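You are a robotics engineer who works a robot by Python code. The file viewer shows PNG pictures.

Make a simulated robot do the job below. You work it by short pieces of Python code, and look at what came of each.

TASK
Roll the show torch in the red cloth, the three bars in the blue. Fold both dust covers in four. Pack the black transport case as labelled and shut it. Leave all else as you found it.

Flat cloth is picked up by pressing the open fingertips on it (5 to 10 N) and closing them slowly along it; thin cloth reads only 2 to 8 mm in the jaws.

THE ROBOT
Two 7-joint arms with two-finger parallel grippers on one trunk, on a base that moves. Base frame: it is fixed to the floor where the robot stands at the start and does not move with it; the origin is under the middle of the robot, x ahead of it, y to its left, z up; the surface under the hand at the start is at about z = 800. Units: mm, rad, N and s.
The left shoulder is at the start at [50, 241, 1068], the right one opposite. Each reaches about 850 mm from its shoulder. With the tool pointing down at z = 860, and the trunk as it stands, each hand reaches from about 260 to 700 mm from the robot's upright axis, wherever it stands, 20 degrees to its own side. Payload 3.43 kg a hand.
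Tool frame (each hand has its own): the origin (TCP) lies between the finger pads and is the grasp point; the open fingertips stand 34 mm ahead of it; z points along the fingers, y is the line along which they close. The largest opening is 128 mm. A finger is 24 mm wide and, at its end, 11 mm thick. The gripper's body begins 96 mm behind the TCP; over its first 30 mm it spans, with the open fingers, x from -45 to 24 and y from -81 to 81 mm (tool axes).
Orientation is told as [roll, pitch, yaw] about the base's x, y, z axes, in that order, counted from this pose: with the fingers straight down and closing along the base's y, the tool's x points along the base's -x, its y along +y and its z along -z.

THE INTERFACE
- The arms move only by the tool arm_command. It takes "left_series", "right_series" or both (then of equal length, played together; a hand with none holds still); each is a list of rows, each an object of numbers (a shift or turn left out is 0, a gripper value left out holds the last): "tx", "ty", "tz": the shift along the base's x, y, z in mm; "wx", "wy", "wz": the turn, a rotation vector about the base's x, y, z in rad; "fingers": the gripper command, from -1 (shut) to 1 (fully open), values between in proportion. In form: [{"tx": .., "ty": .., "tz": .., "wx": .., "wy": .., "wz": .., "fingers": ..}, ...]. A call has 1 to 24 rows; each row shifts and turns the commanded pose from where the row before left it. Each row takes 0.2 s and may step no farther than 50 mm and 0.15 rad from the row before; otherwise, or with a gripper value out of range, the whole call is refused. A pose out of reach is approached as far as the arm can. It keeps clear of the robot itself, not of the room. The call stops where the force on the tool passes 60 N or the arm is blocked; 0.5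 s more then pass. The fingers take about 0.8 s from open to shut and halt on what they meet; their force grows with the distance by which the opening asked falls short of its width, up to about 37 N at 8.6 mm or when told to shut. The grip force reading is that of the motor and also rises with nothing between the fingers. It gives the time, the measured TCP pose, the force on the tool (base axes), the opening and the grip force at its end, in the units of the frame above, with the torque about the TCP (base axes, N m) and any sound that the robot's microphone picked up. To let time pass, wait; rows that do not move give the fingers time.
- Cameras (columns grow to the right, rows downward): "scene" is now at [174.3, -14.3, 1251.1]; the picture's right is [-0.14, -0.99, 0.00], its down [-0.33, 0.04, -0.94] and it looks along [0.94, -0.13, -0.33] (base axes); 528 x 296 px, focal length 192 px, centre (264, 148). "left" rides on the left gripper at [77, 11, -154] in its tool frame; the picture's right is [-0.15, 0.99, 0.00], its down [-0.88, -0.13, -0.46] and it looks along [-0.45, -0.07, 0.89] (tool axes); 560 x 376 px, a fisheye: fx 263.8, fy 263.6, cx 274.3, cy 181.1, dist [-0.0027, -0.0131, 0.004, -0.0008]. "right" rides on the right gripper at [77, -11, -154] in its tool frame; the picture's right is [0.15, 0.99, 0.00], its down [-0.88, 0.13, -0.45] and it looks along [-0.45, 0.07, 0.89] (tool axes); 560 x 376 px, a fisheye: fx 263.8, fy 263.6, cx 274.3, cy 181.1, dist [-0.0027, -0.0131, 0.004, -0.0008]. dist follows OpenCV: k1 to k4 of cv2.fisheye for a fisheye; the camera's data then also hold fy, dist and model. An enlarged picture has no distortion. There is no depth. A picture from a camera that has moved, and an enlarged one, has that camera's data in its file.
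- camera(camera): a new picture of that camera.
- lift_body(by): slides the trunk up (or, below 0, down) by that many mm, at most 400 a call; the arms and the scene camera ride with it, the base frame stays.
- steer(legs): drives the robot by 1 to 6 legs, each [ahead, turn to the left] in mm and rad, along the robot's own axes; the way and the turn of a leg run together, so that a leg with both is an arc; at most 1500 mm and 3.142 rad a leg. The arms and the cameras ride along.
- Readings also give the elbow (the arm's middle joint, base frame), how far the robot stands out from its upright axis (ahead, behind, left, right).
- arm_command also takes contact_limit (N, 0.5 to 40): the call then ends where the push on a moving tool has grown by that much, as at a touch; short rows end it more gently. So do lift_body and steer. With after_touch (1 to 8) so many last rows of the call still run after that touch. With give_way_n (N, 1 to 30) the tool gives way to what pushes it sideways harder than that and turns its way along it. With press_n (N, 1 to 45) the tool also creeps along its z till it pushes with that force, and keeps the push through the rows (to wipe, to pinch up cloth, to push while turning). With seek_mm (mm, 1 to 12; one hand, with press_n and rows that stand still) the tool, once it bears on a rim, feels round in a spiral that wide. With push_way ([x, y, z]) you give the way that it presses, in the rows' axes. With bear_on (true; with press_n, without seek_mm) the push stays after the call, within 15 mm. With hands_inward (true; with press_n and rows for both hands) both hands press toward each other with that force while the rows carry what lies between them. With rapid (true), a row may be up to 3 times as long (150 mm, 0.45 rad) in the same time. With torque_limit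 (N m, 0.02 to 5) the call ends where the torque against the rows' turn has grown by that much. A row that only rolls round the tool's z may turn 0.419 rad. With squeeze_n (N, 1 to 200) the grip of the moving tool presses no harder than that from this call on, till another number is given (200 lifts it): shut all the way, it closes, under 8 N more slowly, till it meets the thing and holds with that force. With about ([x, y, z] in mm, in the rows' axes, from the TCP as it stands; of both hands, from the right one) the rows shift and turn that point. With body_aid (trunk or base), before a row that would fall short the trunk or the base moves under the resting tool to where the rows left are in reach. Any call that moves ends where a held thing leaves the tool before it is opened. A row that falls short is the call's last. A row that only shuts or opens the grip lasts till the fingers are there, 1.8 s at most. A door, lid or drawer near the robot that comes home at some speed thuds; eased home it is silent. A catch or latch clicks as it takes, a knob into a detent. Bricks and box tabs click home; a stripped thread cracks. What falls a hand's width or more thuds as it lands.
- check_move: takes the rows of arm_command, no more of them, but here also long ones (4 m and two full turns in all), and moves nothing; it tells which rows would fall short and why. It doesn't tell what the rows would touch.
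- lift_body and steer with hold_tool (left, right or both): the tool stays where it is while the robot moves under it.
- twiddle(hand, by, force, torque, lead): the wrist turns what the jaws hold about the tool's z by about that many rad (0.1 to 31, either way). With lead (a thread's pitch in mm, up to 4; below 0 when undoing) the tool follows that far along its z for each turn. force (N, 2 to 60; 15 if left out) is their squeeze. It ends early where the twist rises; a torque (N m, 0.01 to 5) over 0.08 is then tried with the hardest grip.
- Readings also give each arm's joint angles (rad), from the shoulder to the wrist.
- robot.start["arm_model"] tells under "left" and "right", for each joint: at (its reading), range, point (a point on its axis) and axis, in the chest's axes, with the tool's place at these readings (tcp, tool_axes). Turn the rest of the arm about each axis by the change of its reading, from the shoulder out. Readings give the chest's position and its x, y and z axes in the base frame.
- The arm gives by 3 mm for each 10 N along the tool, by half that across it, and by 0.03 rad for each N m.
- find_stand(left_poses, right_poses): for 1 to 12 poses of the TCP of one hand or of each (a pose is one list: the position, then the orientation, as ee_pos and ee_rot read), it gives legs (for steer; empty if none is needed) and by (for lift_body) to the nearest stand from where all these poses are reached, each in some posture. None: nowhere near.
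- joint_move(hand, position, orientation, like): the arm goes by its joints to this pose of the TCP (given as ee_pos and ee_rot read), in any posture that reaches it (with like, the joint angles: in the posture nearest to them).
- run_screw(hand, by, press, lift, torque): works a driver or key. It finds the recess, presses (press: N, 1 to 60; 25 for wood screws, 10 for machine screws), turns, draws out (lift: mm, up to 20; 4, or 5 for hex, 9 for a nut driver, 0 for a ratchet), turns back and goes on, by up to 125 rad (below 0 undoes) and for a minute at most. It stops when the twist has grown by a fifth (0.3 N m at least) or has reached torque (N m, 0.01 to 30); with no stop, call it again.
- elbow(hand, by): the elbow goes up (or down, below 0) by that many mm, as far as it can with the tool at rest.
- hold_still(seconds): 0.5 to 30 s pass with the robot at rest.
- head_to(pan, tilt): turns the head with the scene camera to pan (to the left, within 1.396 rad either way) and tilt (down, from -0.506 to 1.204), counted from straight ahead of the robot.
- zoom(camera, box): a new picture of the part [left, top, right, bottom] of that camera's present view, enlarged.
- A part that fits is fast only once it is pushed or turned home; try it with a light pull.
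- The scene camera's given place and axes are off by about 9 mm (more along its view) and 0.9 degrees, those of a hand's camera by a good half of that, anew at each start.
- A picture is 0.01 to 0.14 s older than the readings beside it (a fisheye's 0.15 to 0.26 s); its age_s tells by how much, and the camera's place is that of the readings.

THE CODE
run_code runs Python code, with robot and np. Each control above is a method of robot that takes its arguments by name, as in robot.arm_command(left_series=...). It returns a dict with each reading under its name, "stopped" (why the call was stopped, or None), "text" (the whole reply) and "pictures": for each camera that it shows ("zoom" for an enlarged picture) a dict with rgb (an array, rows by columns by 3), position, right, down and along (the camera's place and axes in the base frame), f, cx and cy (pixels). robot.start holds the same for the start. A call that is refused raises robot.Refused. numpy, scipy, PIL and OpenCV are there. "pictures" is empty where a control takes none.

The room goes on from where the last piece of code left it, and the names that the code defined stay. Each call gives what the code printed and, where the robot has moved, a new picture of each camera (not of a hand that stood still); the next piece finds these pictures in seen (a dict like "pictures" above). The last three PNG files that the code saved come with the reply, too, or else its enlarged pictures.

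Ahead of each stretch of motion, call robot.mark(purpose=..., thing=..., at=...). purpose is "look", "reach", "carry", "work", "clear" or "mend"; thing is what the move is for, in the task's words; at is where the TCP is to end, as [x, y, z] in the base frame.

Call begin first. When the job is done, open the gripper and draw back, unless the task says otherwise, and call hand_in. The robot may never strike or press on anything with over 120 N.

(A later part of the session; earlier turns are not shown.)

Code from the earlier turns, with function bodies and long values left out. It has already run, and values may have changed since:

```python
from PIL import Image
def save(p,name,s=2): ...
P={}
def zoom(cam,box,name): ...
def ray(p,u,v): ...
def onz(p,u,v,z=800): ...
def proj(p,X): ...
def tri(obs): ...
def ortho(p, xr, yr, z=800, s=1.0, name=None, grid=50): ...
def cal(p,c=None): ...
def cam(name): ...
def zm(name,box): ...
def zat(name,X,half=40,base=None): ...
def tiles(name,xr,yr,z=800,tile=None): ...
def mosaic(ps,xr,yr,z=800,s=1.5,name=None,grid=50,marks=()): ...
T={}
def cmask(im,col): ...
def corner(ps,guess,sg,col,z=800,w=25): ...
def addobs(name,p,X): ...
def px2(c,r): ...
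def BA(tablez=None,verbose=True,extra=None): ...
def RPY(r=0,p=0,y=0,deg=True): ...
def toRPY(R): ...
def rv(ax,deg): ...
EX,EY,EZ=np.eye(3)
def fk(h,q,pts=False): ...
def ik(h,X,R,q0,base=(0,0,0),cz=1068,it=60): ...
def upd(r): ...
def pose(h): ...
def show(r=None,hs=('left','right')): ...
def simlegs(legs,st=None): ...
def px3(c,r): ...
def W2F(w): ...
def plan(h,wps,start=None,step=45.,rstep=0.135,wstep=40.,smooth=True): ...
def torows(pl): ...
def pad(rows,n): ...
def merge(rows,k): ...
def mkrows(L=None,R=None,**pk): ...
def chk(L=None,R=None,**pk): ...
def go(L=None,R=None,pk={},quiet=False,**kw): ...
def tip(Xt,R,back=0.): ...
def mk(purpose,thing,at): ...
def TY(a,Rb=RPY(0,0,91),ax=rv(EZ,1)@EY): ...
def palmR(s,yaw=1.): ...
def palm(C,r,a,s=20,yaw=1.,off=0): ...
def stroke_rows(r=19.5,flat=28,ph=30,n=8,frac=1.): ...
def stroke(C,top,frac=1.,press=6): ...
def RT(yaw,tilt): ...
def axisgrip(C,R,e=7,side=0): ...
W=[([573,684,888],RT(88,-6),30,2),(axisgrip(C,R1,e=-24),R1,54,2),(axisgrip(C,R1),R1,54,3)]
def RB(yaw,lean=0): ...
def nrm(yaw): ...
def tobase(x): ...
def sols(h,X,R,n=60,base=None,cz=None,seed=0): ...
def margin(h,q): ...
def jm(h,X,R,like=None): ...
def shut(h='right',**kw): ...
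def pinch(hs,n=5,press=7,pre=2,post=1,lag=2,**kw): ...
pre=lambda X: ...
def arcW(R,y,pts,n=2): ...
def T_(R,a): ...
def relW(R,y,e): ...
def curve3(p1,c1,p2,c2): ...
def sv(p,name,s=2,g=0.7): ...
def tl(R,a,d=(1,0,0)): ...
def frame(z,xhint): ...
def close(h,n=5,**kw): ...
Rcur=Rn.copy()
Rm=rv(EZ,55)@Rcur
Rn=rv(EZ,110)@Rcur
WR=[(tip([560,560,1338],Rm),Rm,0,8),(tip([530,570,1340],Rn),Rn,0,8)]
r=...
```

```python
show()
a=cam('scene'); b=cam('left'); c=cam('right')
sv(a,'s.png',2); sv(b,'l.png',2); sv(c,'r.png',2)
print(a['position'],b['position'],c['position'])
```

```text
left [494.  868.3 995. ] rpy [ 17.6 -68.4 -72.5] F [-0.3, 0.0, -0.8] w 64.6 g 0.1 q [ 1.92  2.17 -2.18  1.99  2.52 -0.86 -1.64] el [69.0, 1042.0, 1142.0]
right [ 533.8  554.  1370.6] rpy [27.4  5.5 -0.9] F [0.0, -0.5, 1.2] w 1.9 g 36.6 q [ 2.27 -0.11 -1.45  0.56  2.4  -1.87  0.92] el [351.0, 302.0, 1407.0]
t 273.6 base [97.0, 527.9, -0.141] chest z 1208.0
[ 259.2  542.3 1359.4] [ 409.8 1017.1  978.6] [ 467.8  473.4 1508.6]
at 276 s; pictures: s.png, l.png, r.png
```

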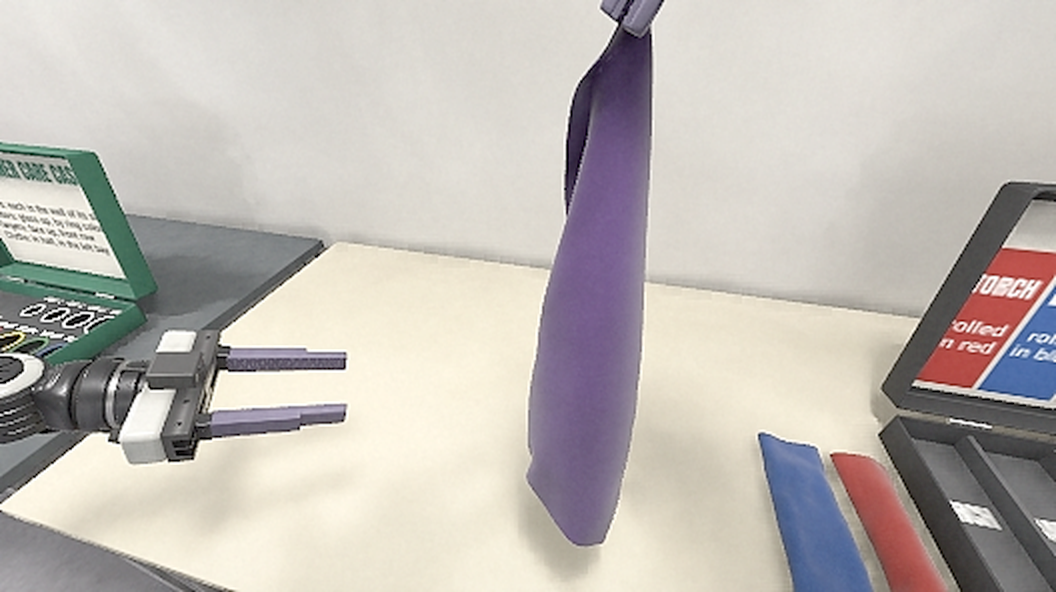

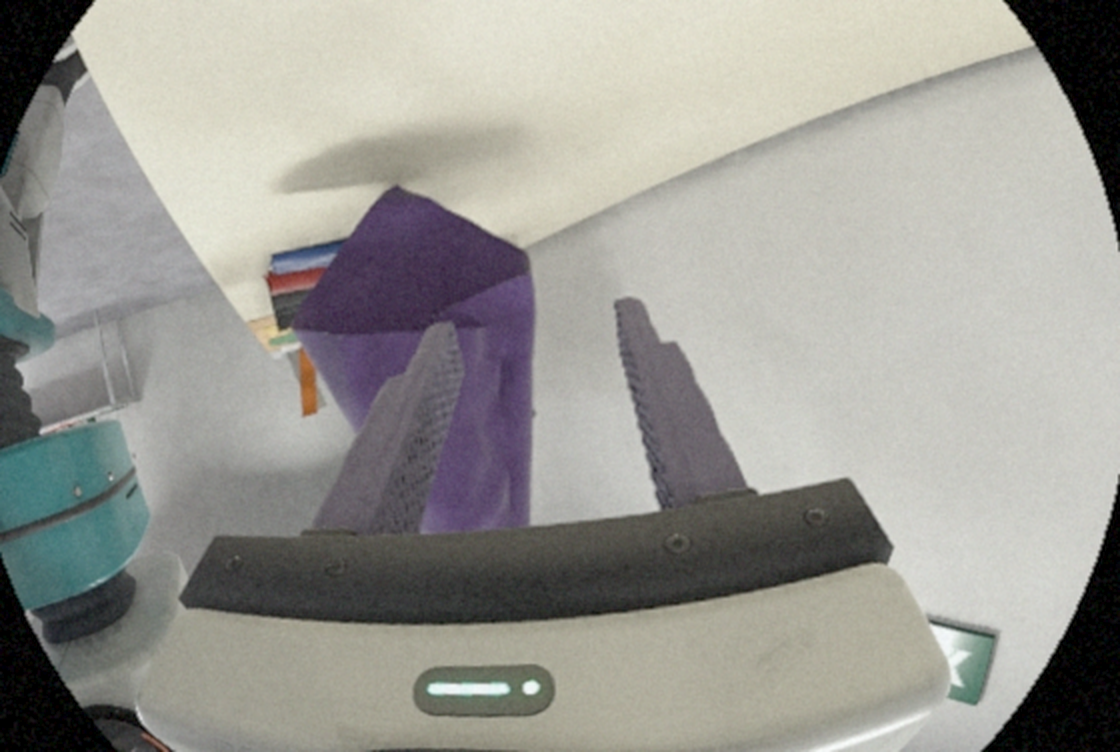

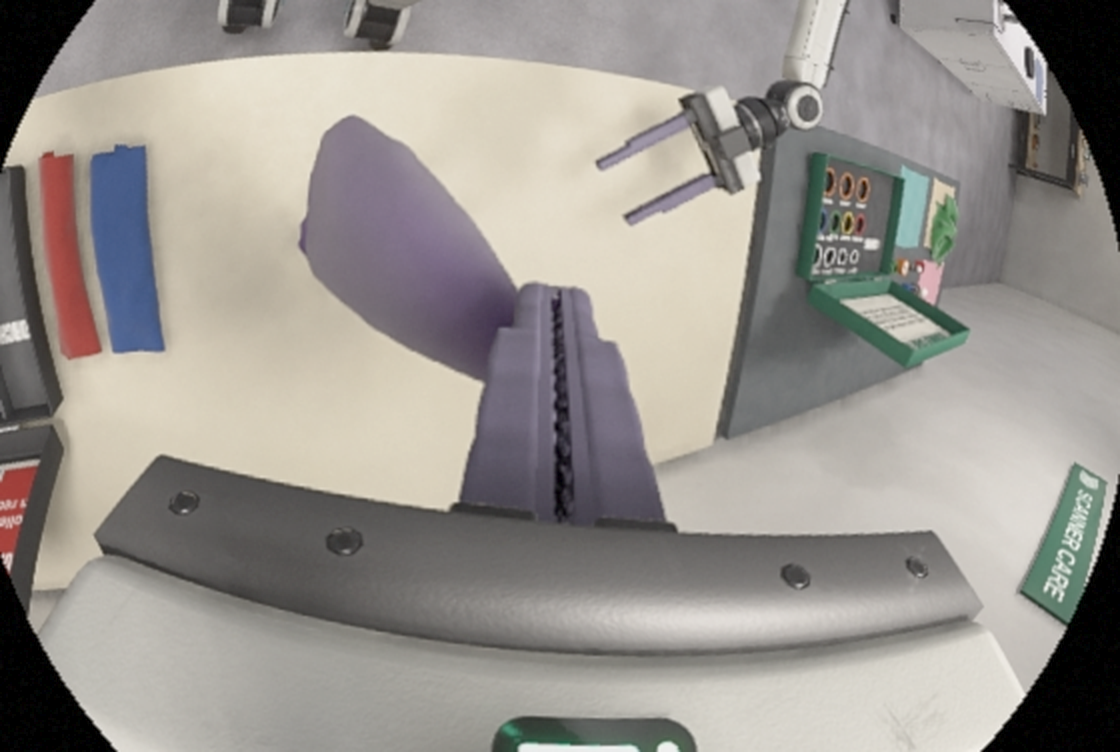

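```python
z=zm('left',[130,70,290,230]); P['h1']=z
im=np.asarray(z['rgb'])[::-1,::-1]
Image.fromarray((255*(im/255.)**0.6).astype(np.uint8)).resize((im.shape[1]*2,im.shape[0]*2),Image.LANCZOS).save('l.png'); print(im.shape)
print(list(P.keys())); print(list(T.keys()))
import os; print(sorted(os.listdir('.')))
```

```text
(560, 560, 3)
['s0', 'a', 'z1', 'z2', 'z3', 'b', 'z4', 'z5', 'z6', 'c1', 'c2', 'c3', 'd', 'heap_scene', 'heap_right', 'heap_left', 'h2', 'h3', 'h4', 'g0', 'g1', 'g2', 'g3', 'g4', 'h1']
['L0', 'R0', 'S0', 'S1', 'R1', 'L1', 't', 'u']
['.link', '.mark', '.new', '.shown', 'L0.png', 'L1.png', 'R0.png', 'R1.png', 'S0.png', 'S1.png', 'a.png', 'b.png', 'c.png', 'c1.png', 'c2.png', 'c3.png', 'd.png', 'h_left.png', 'h_right.png', 'h_scene.png', 'l.png', 'left.png', 'm1.png', 'm2.png', 'm3.png', 'now.json', 'o1.png', 'o2.png', 'o3.png', 'pics', 'printed.txt', 'r.png', 'r0.png', 'right.png', 's.png', 'tmp.png', 'z1.png', 'z2.png', 'z3.png', 'z4.png', 'z5.png', 'z6.png']
at 276 s; pictures: l.png
```

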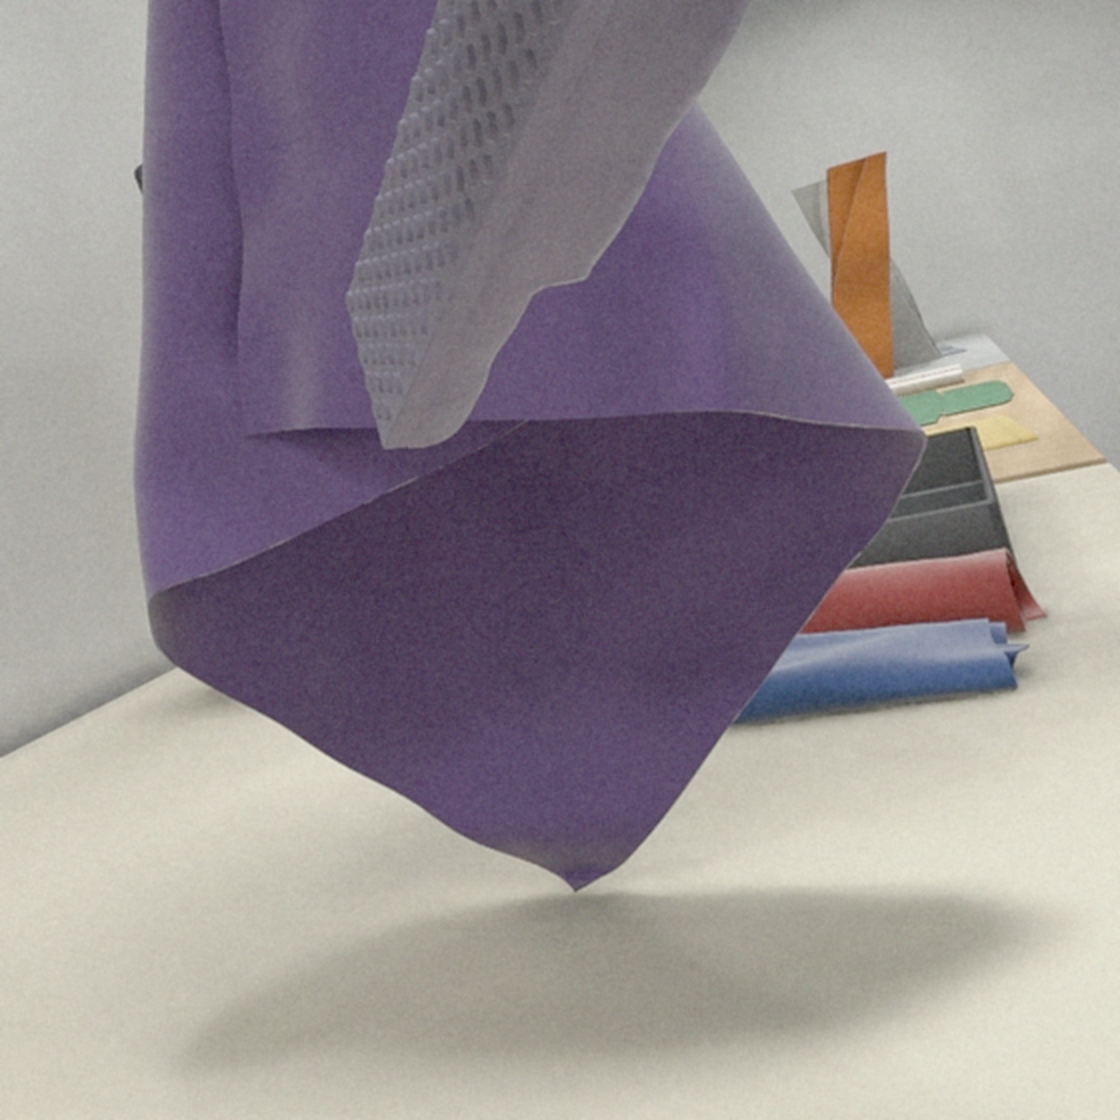

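```python
ims=[]
for k in ['s0','a','b','d']:
    im=Image.fromarray(np.asarray(P[k]['rgb']).astype(np.uint8)); print(k,im.size,np.round(P[k]['position']),np.round(P[k]['along'],2)); ims.append(im.resize((1056,592),Image.LANCZOS))
W=Image.new('RGB',(2112,1184))
for i,im in enumerate(ims): W.paste(im,((i%2)*1056,(i//2)*592))
W.save('a.png')
ims=[]
for k in ['z1','z2','z3','z4','z5','z6']:
    im=Image.fromarray(np.asarray(P[k]['rgb']).astype(np.uint8)); print(k,im.size); im.thumbnail((700,500)); ims.append(im)
W=Image.new('RGB',(2100,1000))
for i,im in enumerate(ims): W.paste(im,((i%3)*700,(i//3)*500))
W.save('b.png')
ims=[]
for k in ['heap_scene','heap_right','heap_left','h2','h3','h4']:
    im=Image.fromarray(np.asarray(P[k]['rgb']).astype(np.uint8)); print(k,im.size); im.thumbnail((700,500)); ims.append(im)
W=Image.new('RGB',(2100,1000))
for i,im in enumerate(ims): W.paste(im,((i%3)*700,(i//3)*500))
W.save('c.png')
```

```text
Traceback (most recent call last):
  File "code86", line 3, in <module>
    im=Image.fromarray(np.asarray(P[k]['rgb']).astype(np.uint8)); print(k,im.size,np.round(P[k]['position']),np.round(P[k]['along'],2)); ims.append(im.resize((1056,592),Image.LANCZOS))
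                                  ~~~~^^^^^^^
KeyError: 'rgb'
at 276 s; pictures: none, as the robot has not moved
```

```python
def flat(k,v):
    if isinstance(v,dict) and 'rgb' in v: return [(k,v)]
    if isinstance(v,dict): return sum([flat(k+'.'+str(a),b) for a,b in v.items()],[])
    if isinstance(v,(list,tuple)): return sum([flat(k+'.'+str(a),b) for a,b in enumerate(v[:1])],[])
    return []
AL=dict(sum([flat(k,v) for k,v in P.items()],[]))
for k,v in AL.items(): print(k,v['rgb'].shape,np.round(v['position']),np.round(v['along'],2))
def sheet(ps,name,w=700,h=470,n=3,g=1.0):
    W=Image.new('RGB',(w*n,h*int(np.ceil(len(ps)/n))))
    for i,p in enumerate(ps):
        im=Image.fromarray((255*(np.asarray(p['rgb'])/255.)**g).astype(np.uint8)); s=min(w/im.width,h/im.height)
        W.paste(im.resize((int(im.width*s),int(im.height*s)),Image.LANCZOS),((i%n)*w,(i//n)*h))
    W.save(name)
ks=list(AL.keys())
sheet([AL[k] for k in ks[:9]],'a.png'); sheet([AL[k] for k in ks[9:18]],'b.png'); sheet([AL[k] for k in ks[18:27]],'c.png')
```

```text
s0.scene (296, 528, 3) [ 174.  -14. 1251.] [ 0.94 -0.13 -0.33]
s0.right (376, 560, 3) [ 301. -237. 1365.] [ 0.46  0.07 -0.89]
s0.left (376, 560, 3) [ 283.  108. 1406.] [ 0.45 -0.07 -0.89]
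a (296, 528, 3) [ 139.   64. 1214.] [ 0.56  0.52 -0.64]
z1 (296, 528, 3) [ 139.   64. 1214.] [ 0.56  0.52 -0.64]
z2 (296, 528, 3) [ 139.   64. 1214.] [ 0.56  0.52 -0.64]
z3 (296, 528, 3) [ 139.   64. 1214.] [ 0.56  0.52 -0.64]
b (296, 528, 3) [ 160.  -28. 1214.] [ 0.73 -0.23 -0.64]
z4 (560, 560, 3) [ 283.  108. 1406.] [ 0.45 -0.07 -0.89]
z5 (560, 560, 3) [ 283.  108. 1406.] [ 0.45 -0.07 -0.89]
z6 (560, 560, 3) [ 301. -237. 1365.] [ 0.46  0.07 -0.89]
c1 (296, 528, 3) [ 160.  -28. 1214.] [ 0.73 -0.23 -0.64]
c2 (296, 528, 3) [ 160.  -28. 1214.] [ 0.73 -0.23 -0.64]
c3 (560, 560, 3) [ 301. -237. 1365.] [ 0.46  0.07 -0.89]
d (296, 528, 3) [ 189.  594. 1210.] [ 0.68  0.26 -0.68]
heap_scene (296, 528, 3) [ 189.  594. 1210.] [ 0.68  0.26 -0.68]
heap_right (560, 560, 3) [ 425.  632. 1365.] [ 0.18  0.42 -0.89]
heap_left (560, 560, 3) [ 122.  798. 1407.] [ 0.3   0.35 -0.89]
h2 (296, 528, 3) [ 245.  573. 1220.] [ 0.65  0.46 -0.6 ]
h3 (560, 560, 3) [ 438. 1099. 1090.] [ 0.45 -0.07 -0.89]
h4 (560, 560, 3) [ 438. 1099. 1090.] [ 0.45 -0.07 -0.89]
g0 (296, 528, 3) [ 259.  542. 1359.] [ 0.77  0.21 -0.61]
g1 (296, 528, 3) [ 259.  542. 1359.] [ 0.77  0.21 -0.61]
g2 (560, 560, 3) [ 410. 1017.  979.] [ 0.49 -0.87  0.1 ]
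g3 (376, 560, 3) [ 468.  474. 1509.] [ 0.38  0.46 -0.8 ]
g4 (296, 528, 3) [ 262.  560. 1255.] [ 0.87  0.39 -0.3 ]
h1 (560, 560, 3) [ 410. 1017.  979.] [ 0.49 -0.87  0.1 ]
at 276 s; pictures: none, as the robot has not moved
```

View /tmp/a.png

```text
The path /tmp/a.png does not exist. Please provide a valid path.
```

```python
print(os.getcwd())
sheet([AL[k] for k in ks[:9]],'sh1.png',w=640,h=420); sheet([AL[k] for k in ks[9:18]],'sh2.png',w=640,h=420); sheet([AL[k] for k in ks[18:27]],'sh3.png',w=640,h=420)
```

```text
/workdir/runs/start0
at 276 s; pictures: sh1.png, sh2.png, sh3.png
```

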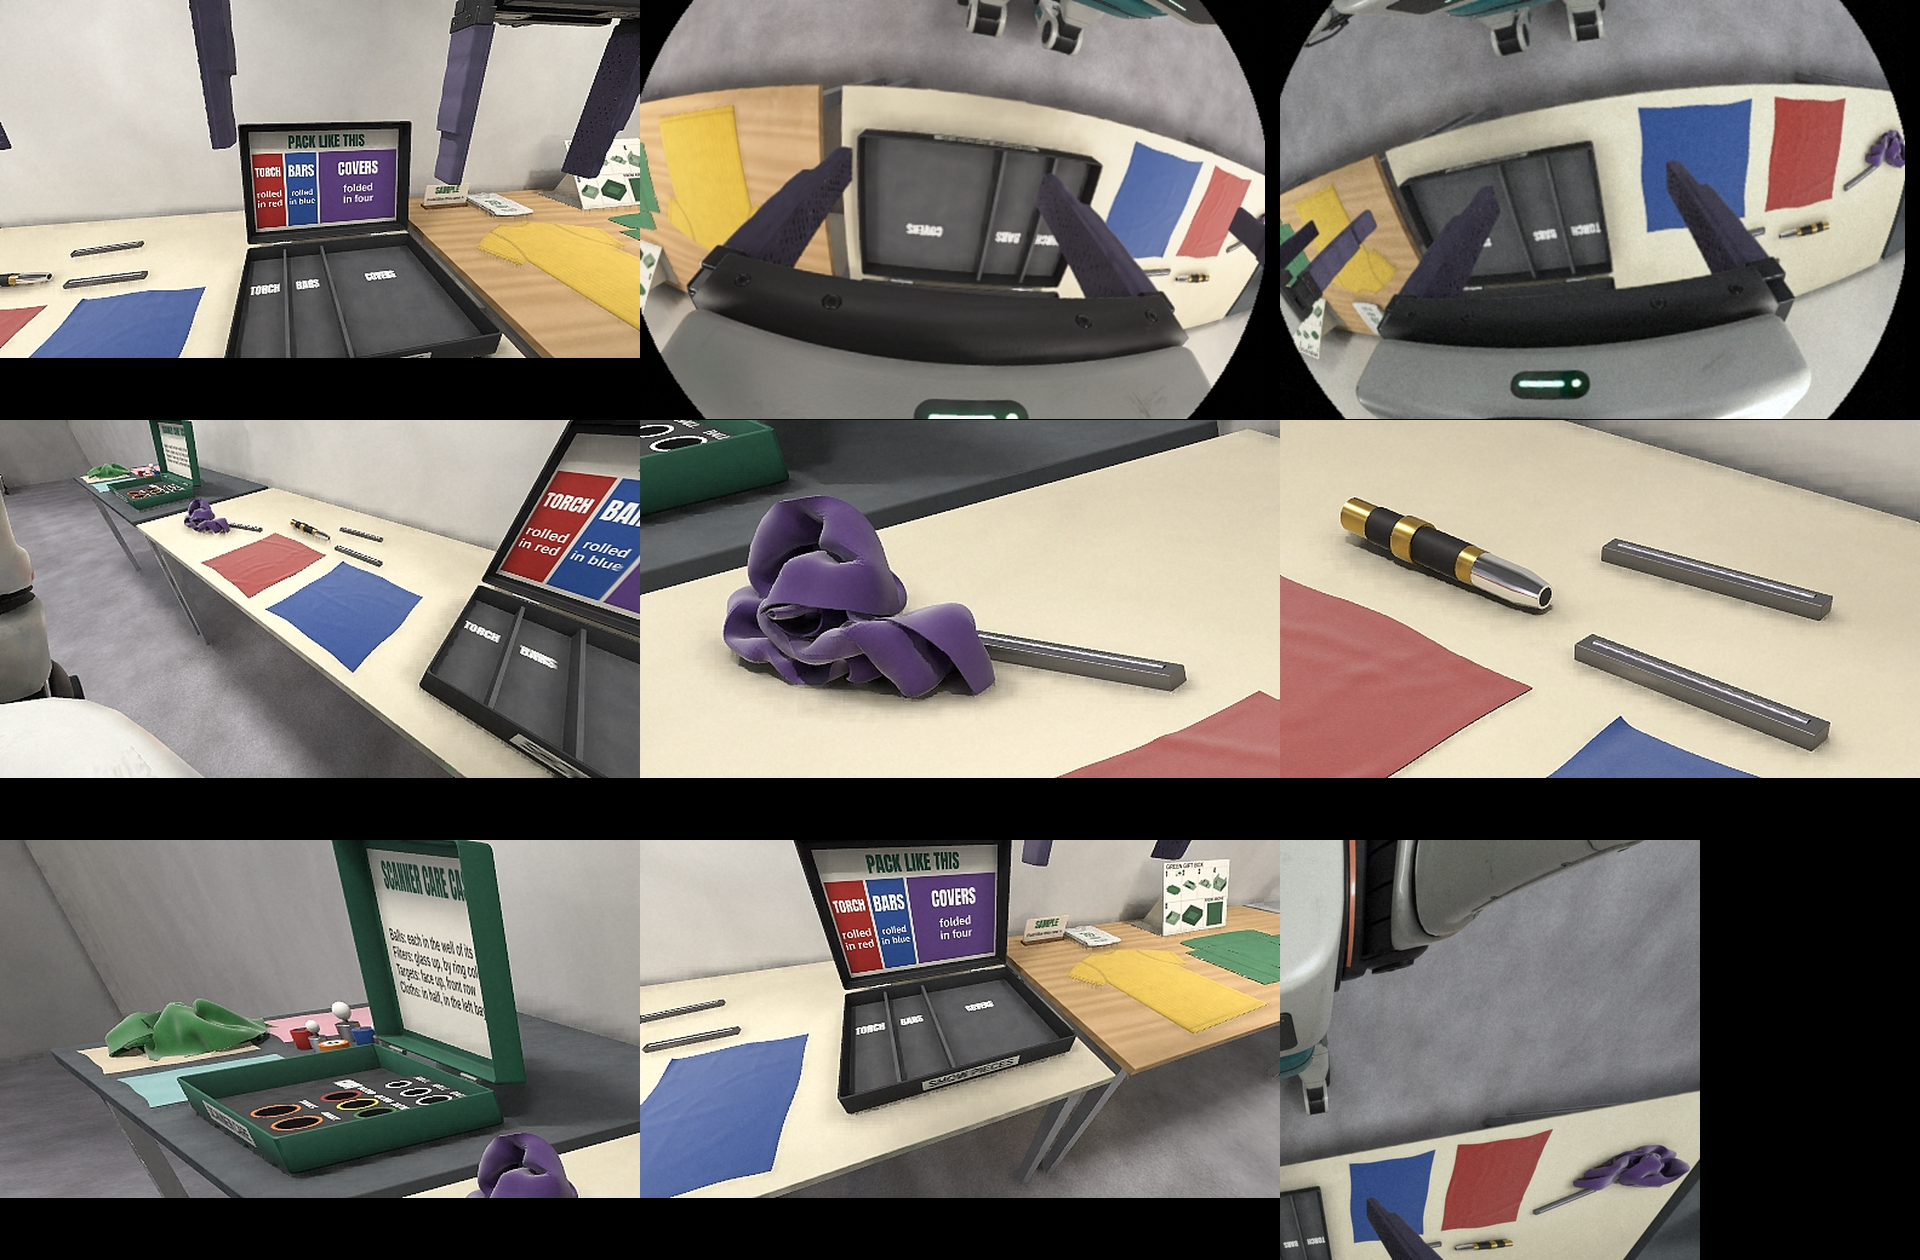

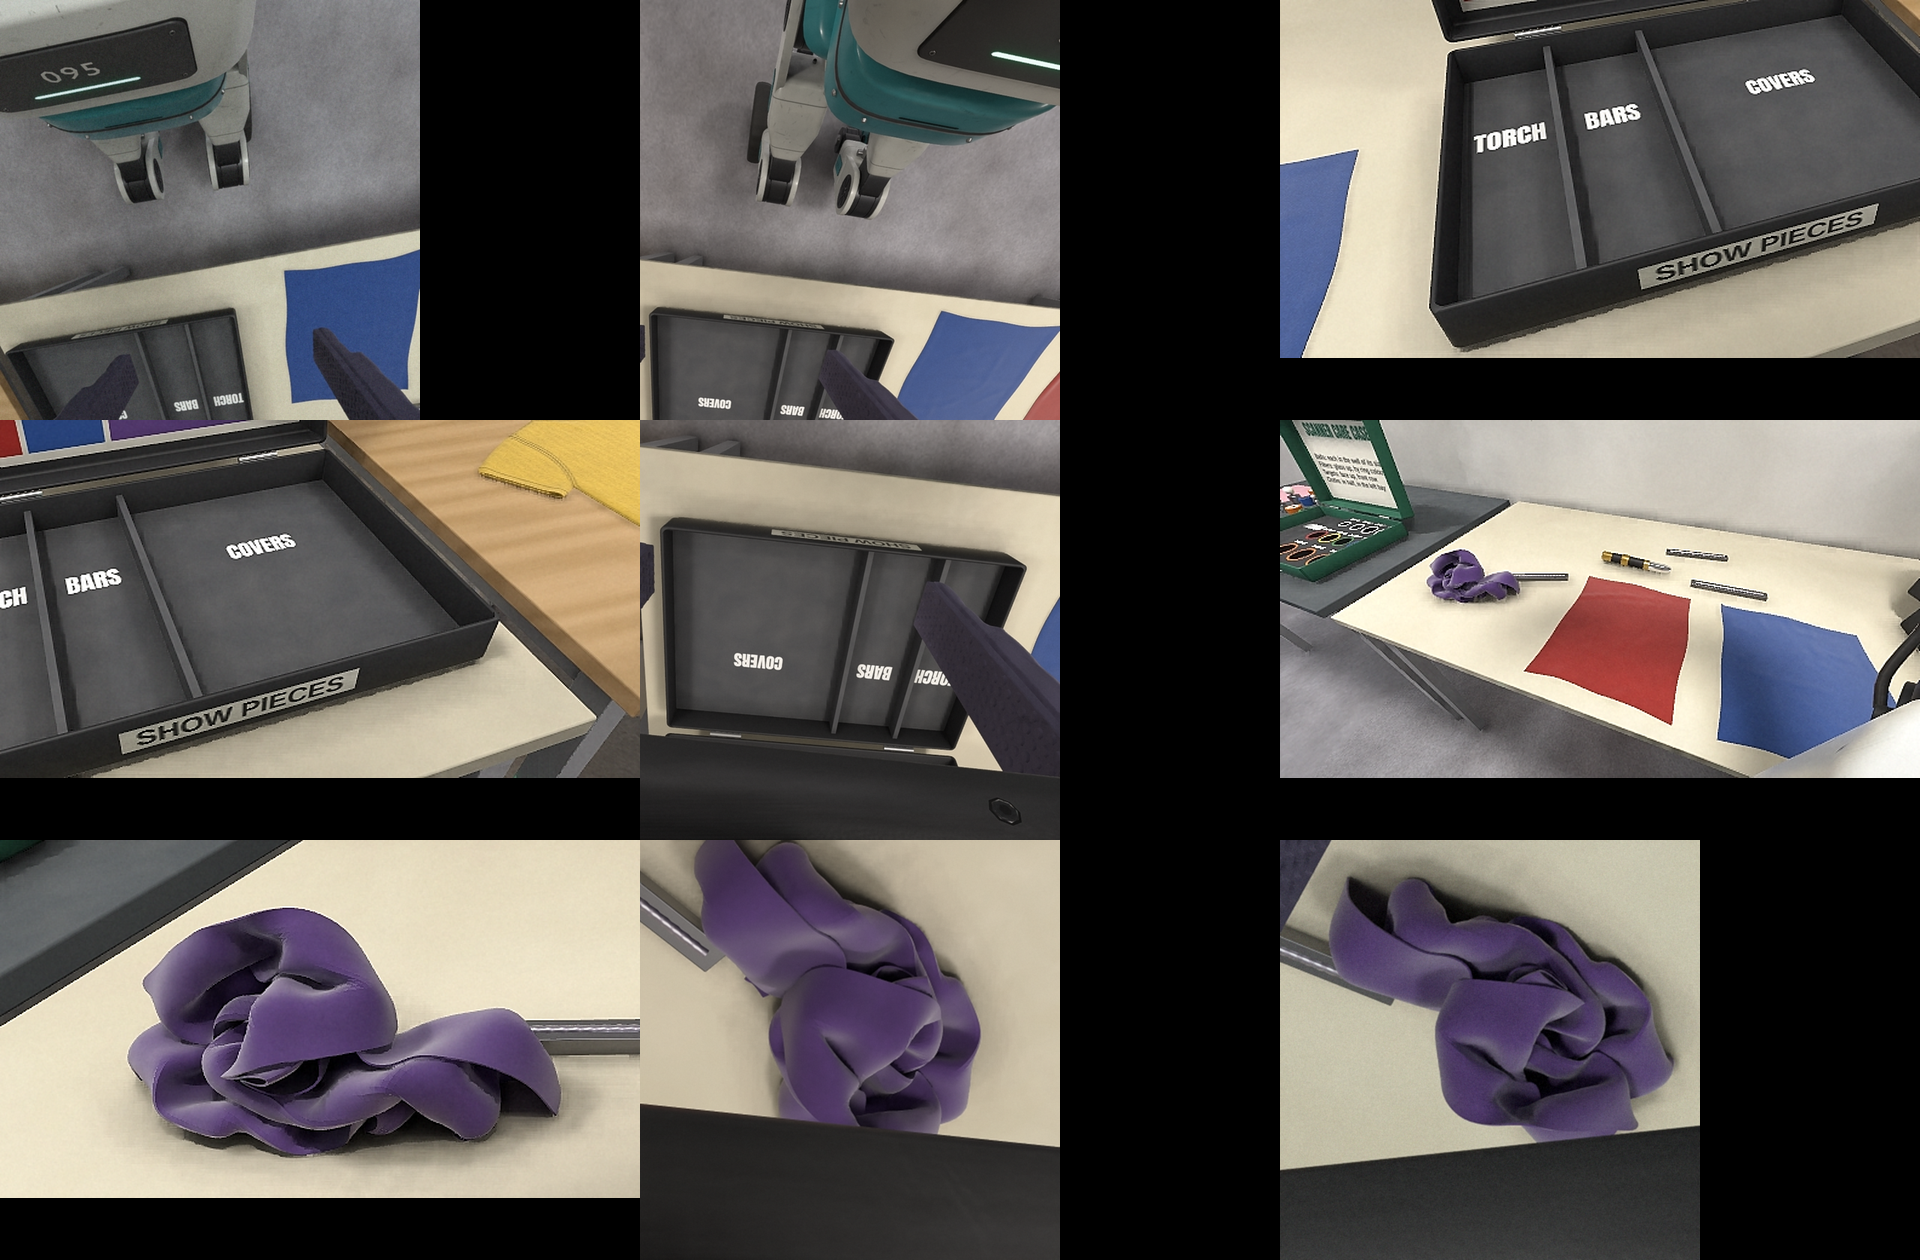

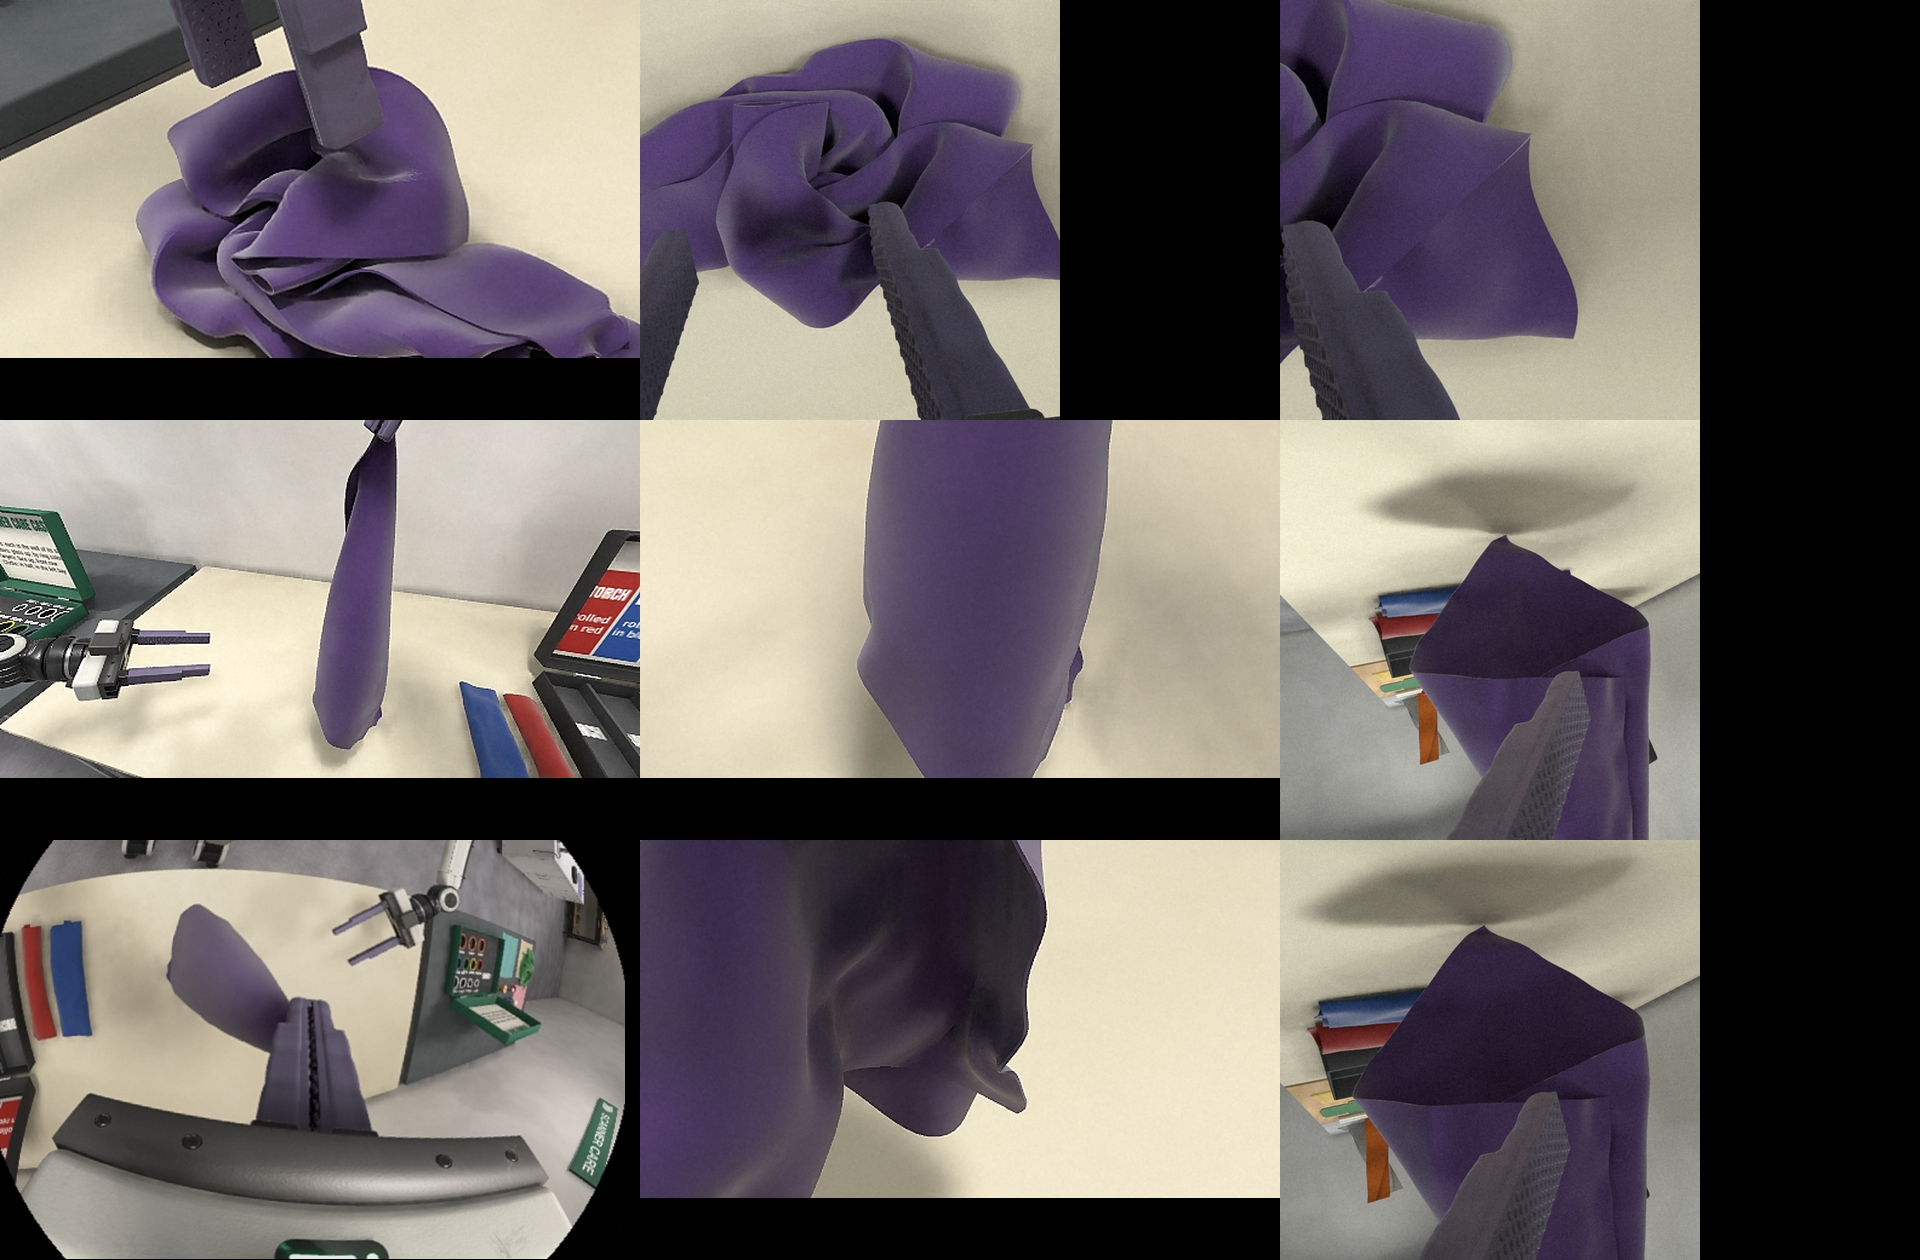

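```python
mk('look','second dust cover',pose('right')[0])
r=upd(robot.head_to(pan=-1.0,tilt=0.45)); P['k0']=cam('scene'); sv(P['k0'],'k0.png',3,0.8)
K0=[zm('scene',[x,y,x+176,y+99]) for y in (0,99,197) for x in (0,176,352)]
sheet(K0,'k1.png',w=660,h=370,g=0.8)
```

```text
at 278 s; pictures: scene, k0.png, k1.png
```

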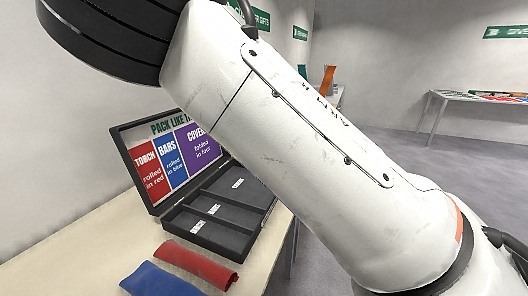

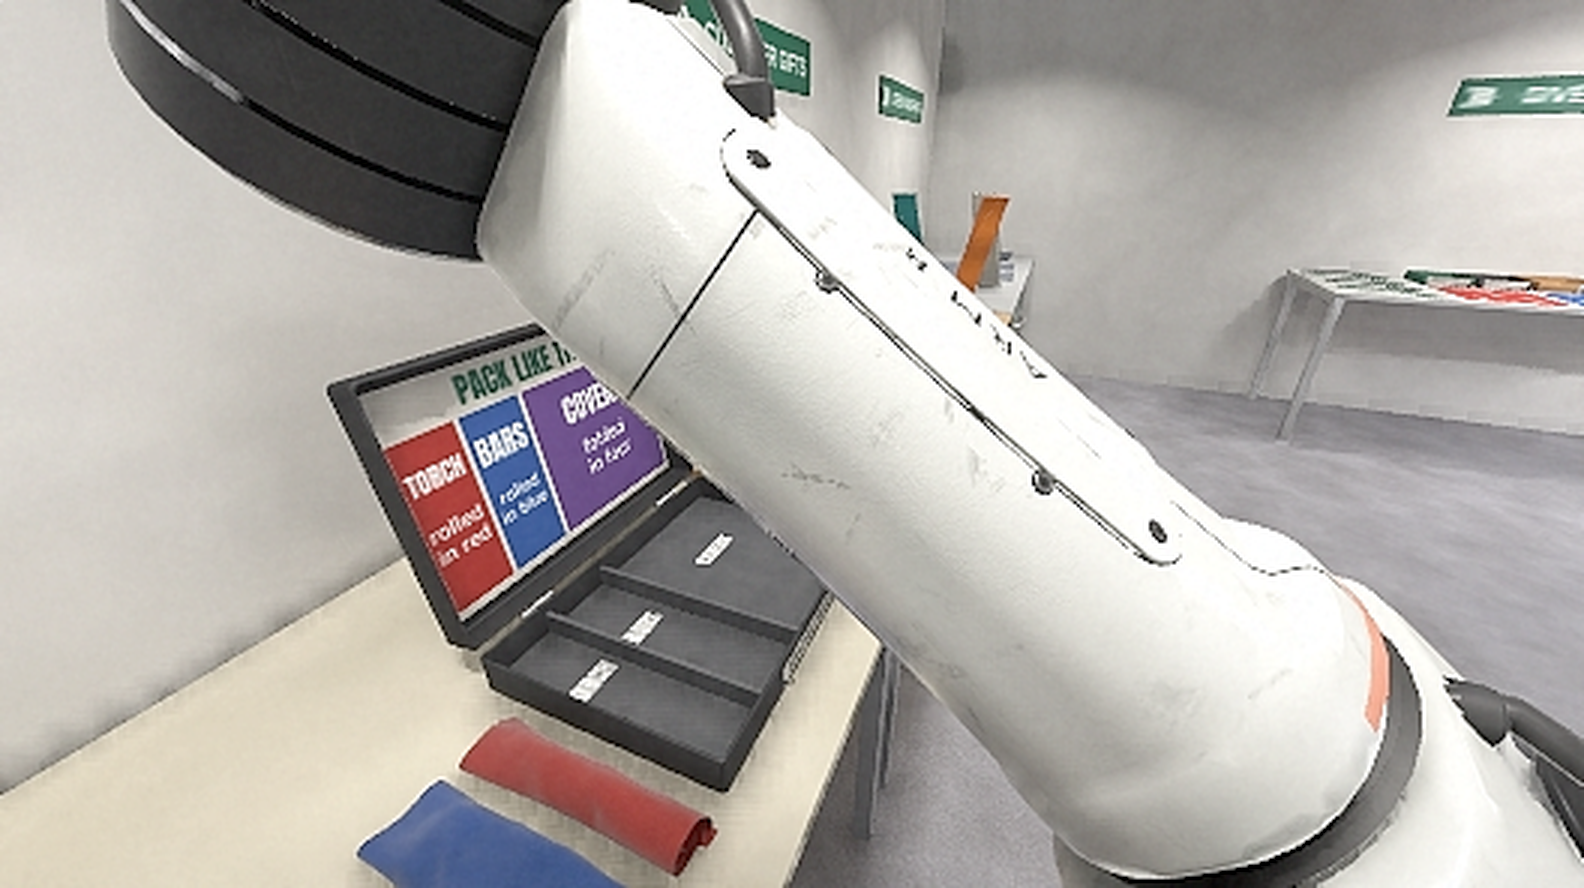

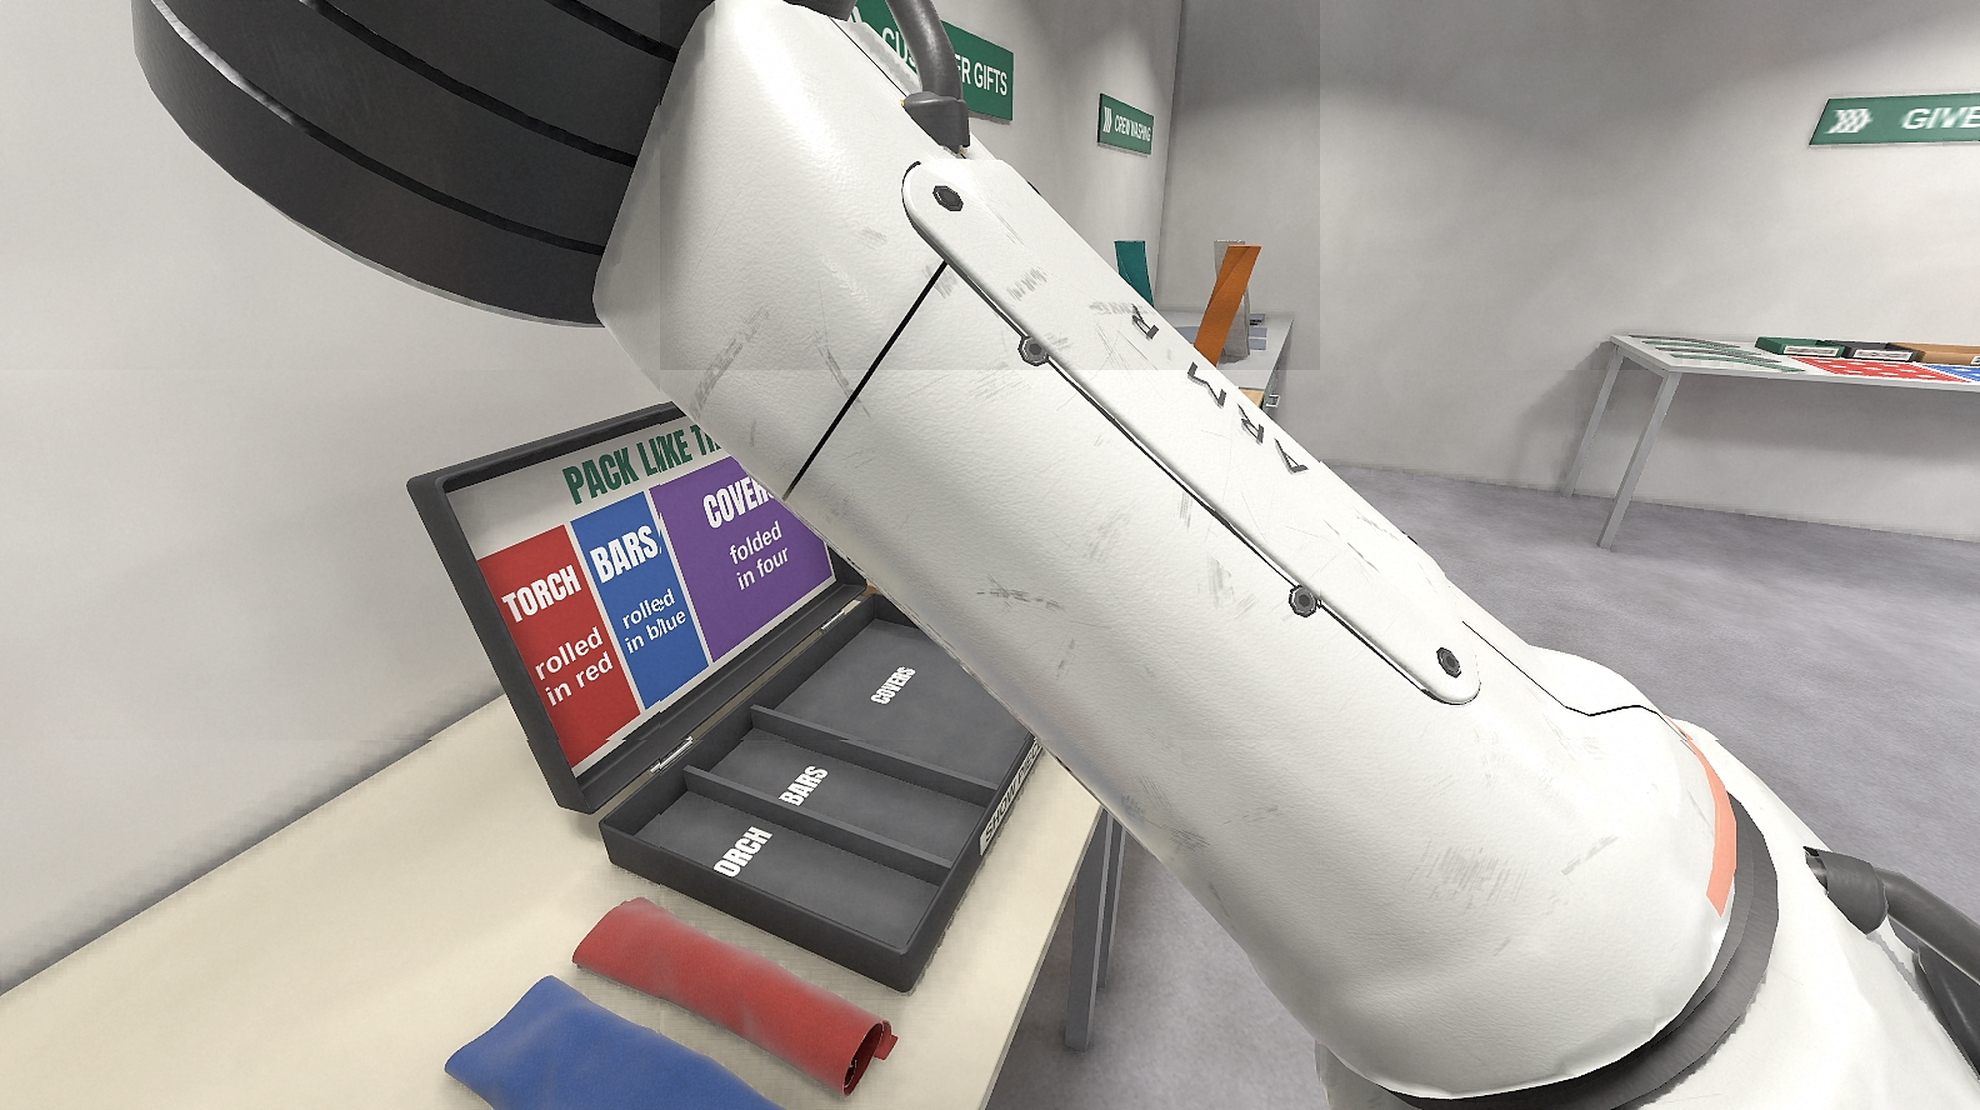

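```python
r=upd(robot.head_to(pan=1.39,tilt=0.45)); P['k1']=cam('scene')
K1=[zm('scene',[x,y,x+176,y+99]) for y in (0,99,197) for x in (0,176,352)]
sheet(K1,'k2.png',w=660,h=370,g=0.8)
```

```text
at 280 s; pictures: scene, k2.png
```

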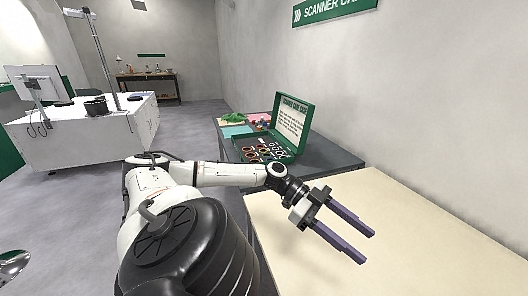

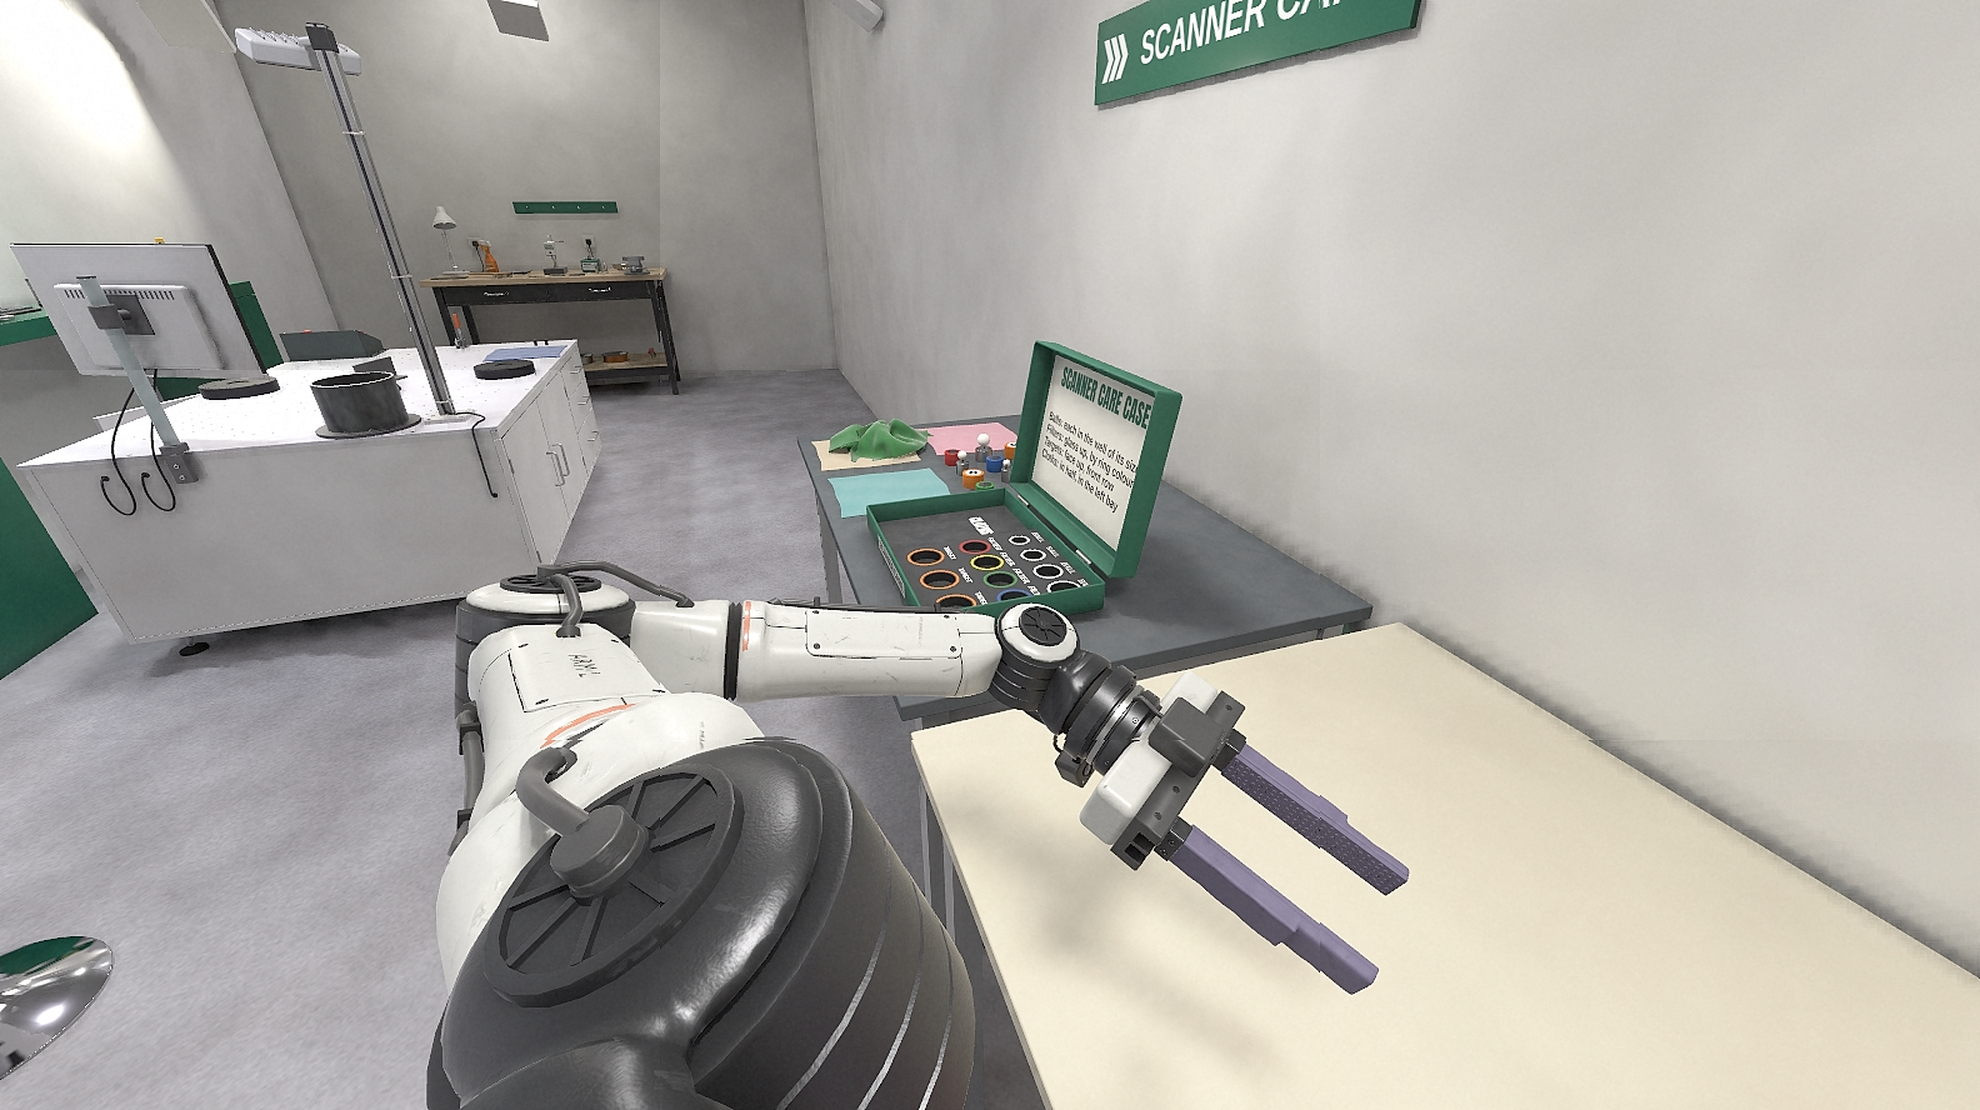

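```python
Z=[zm('scene',b) for b in ([110,80,170,114],[110,55,190,100],[205,100,285,145],[40,75,140,131])]
sheet(Z,'k3.png',w=900,h=505,n=2,g=1.0)
```

```text
at 280 s; pictures: k3.png
```

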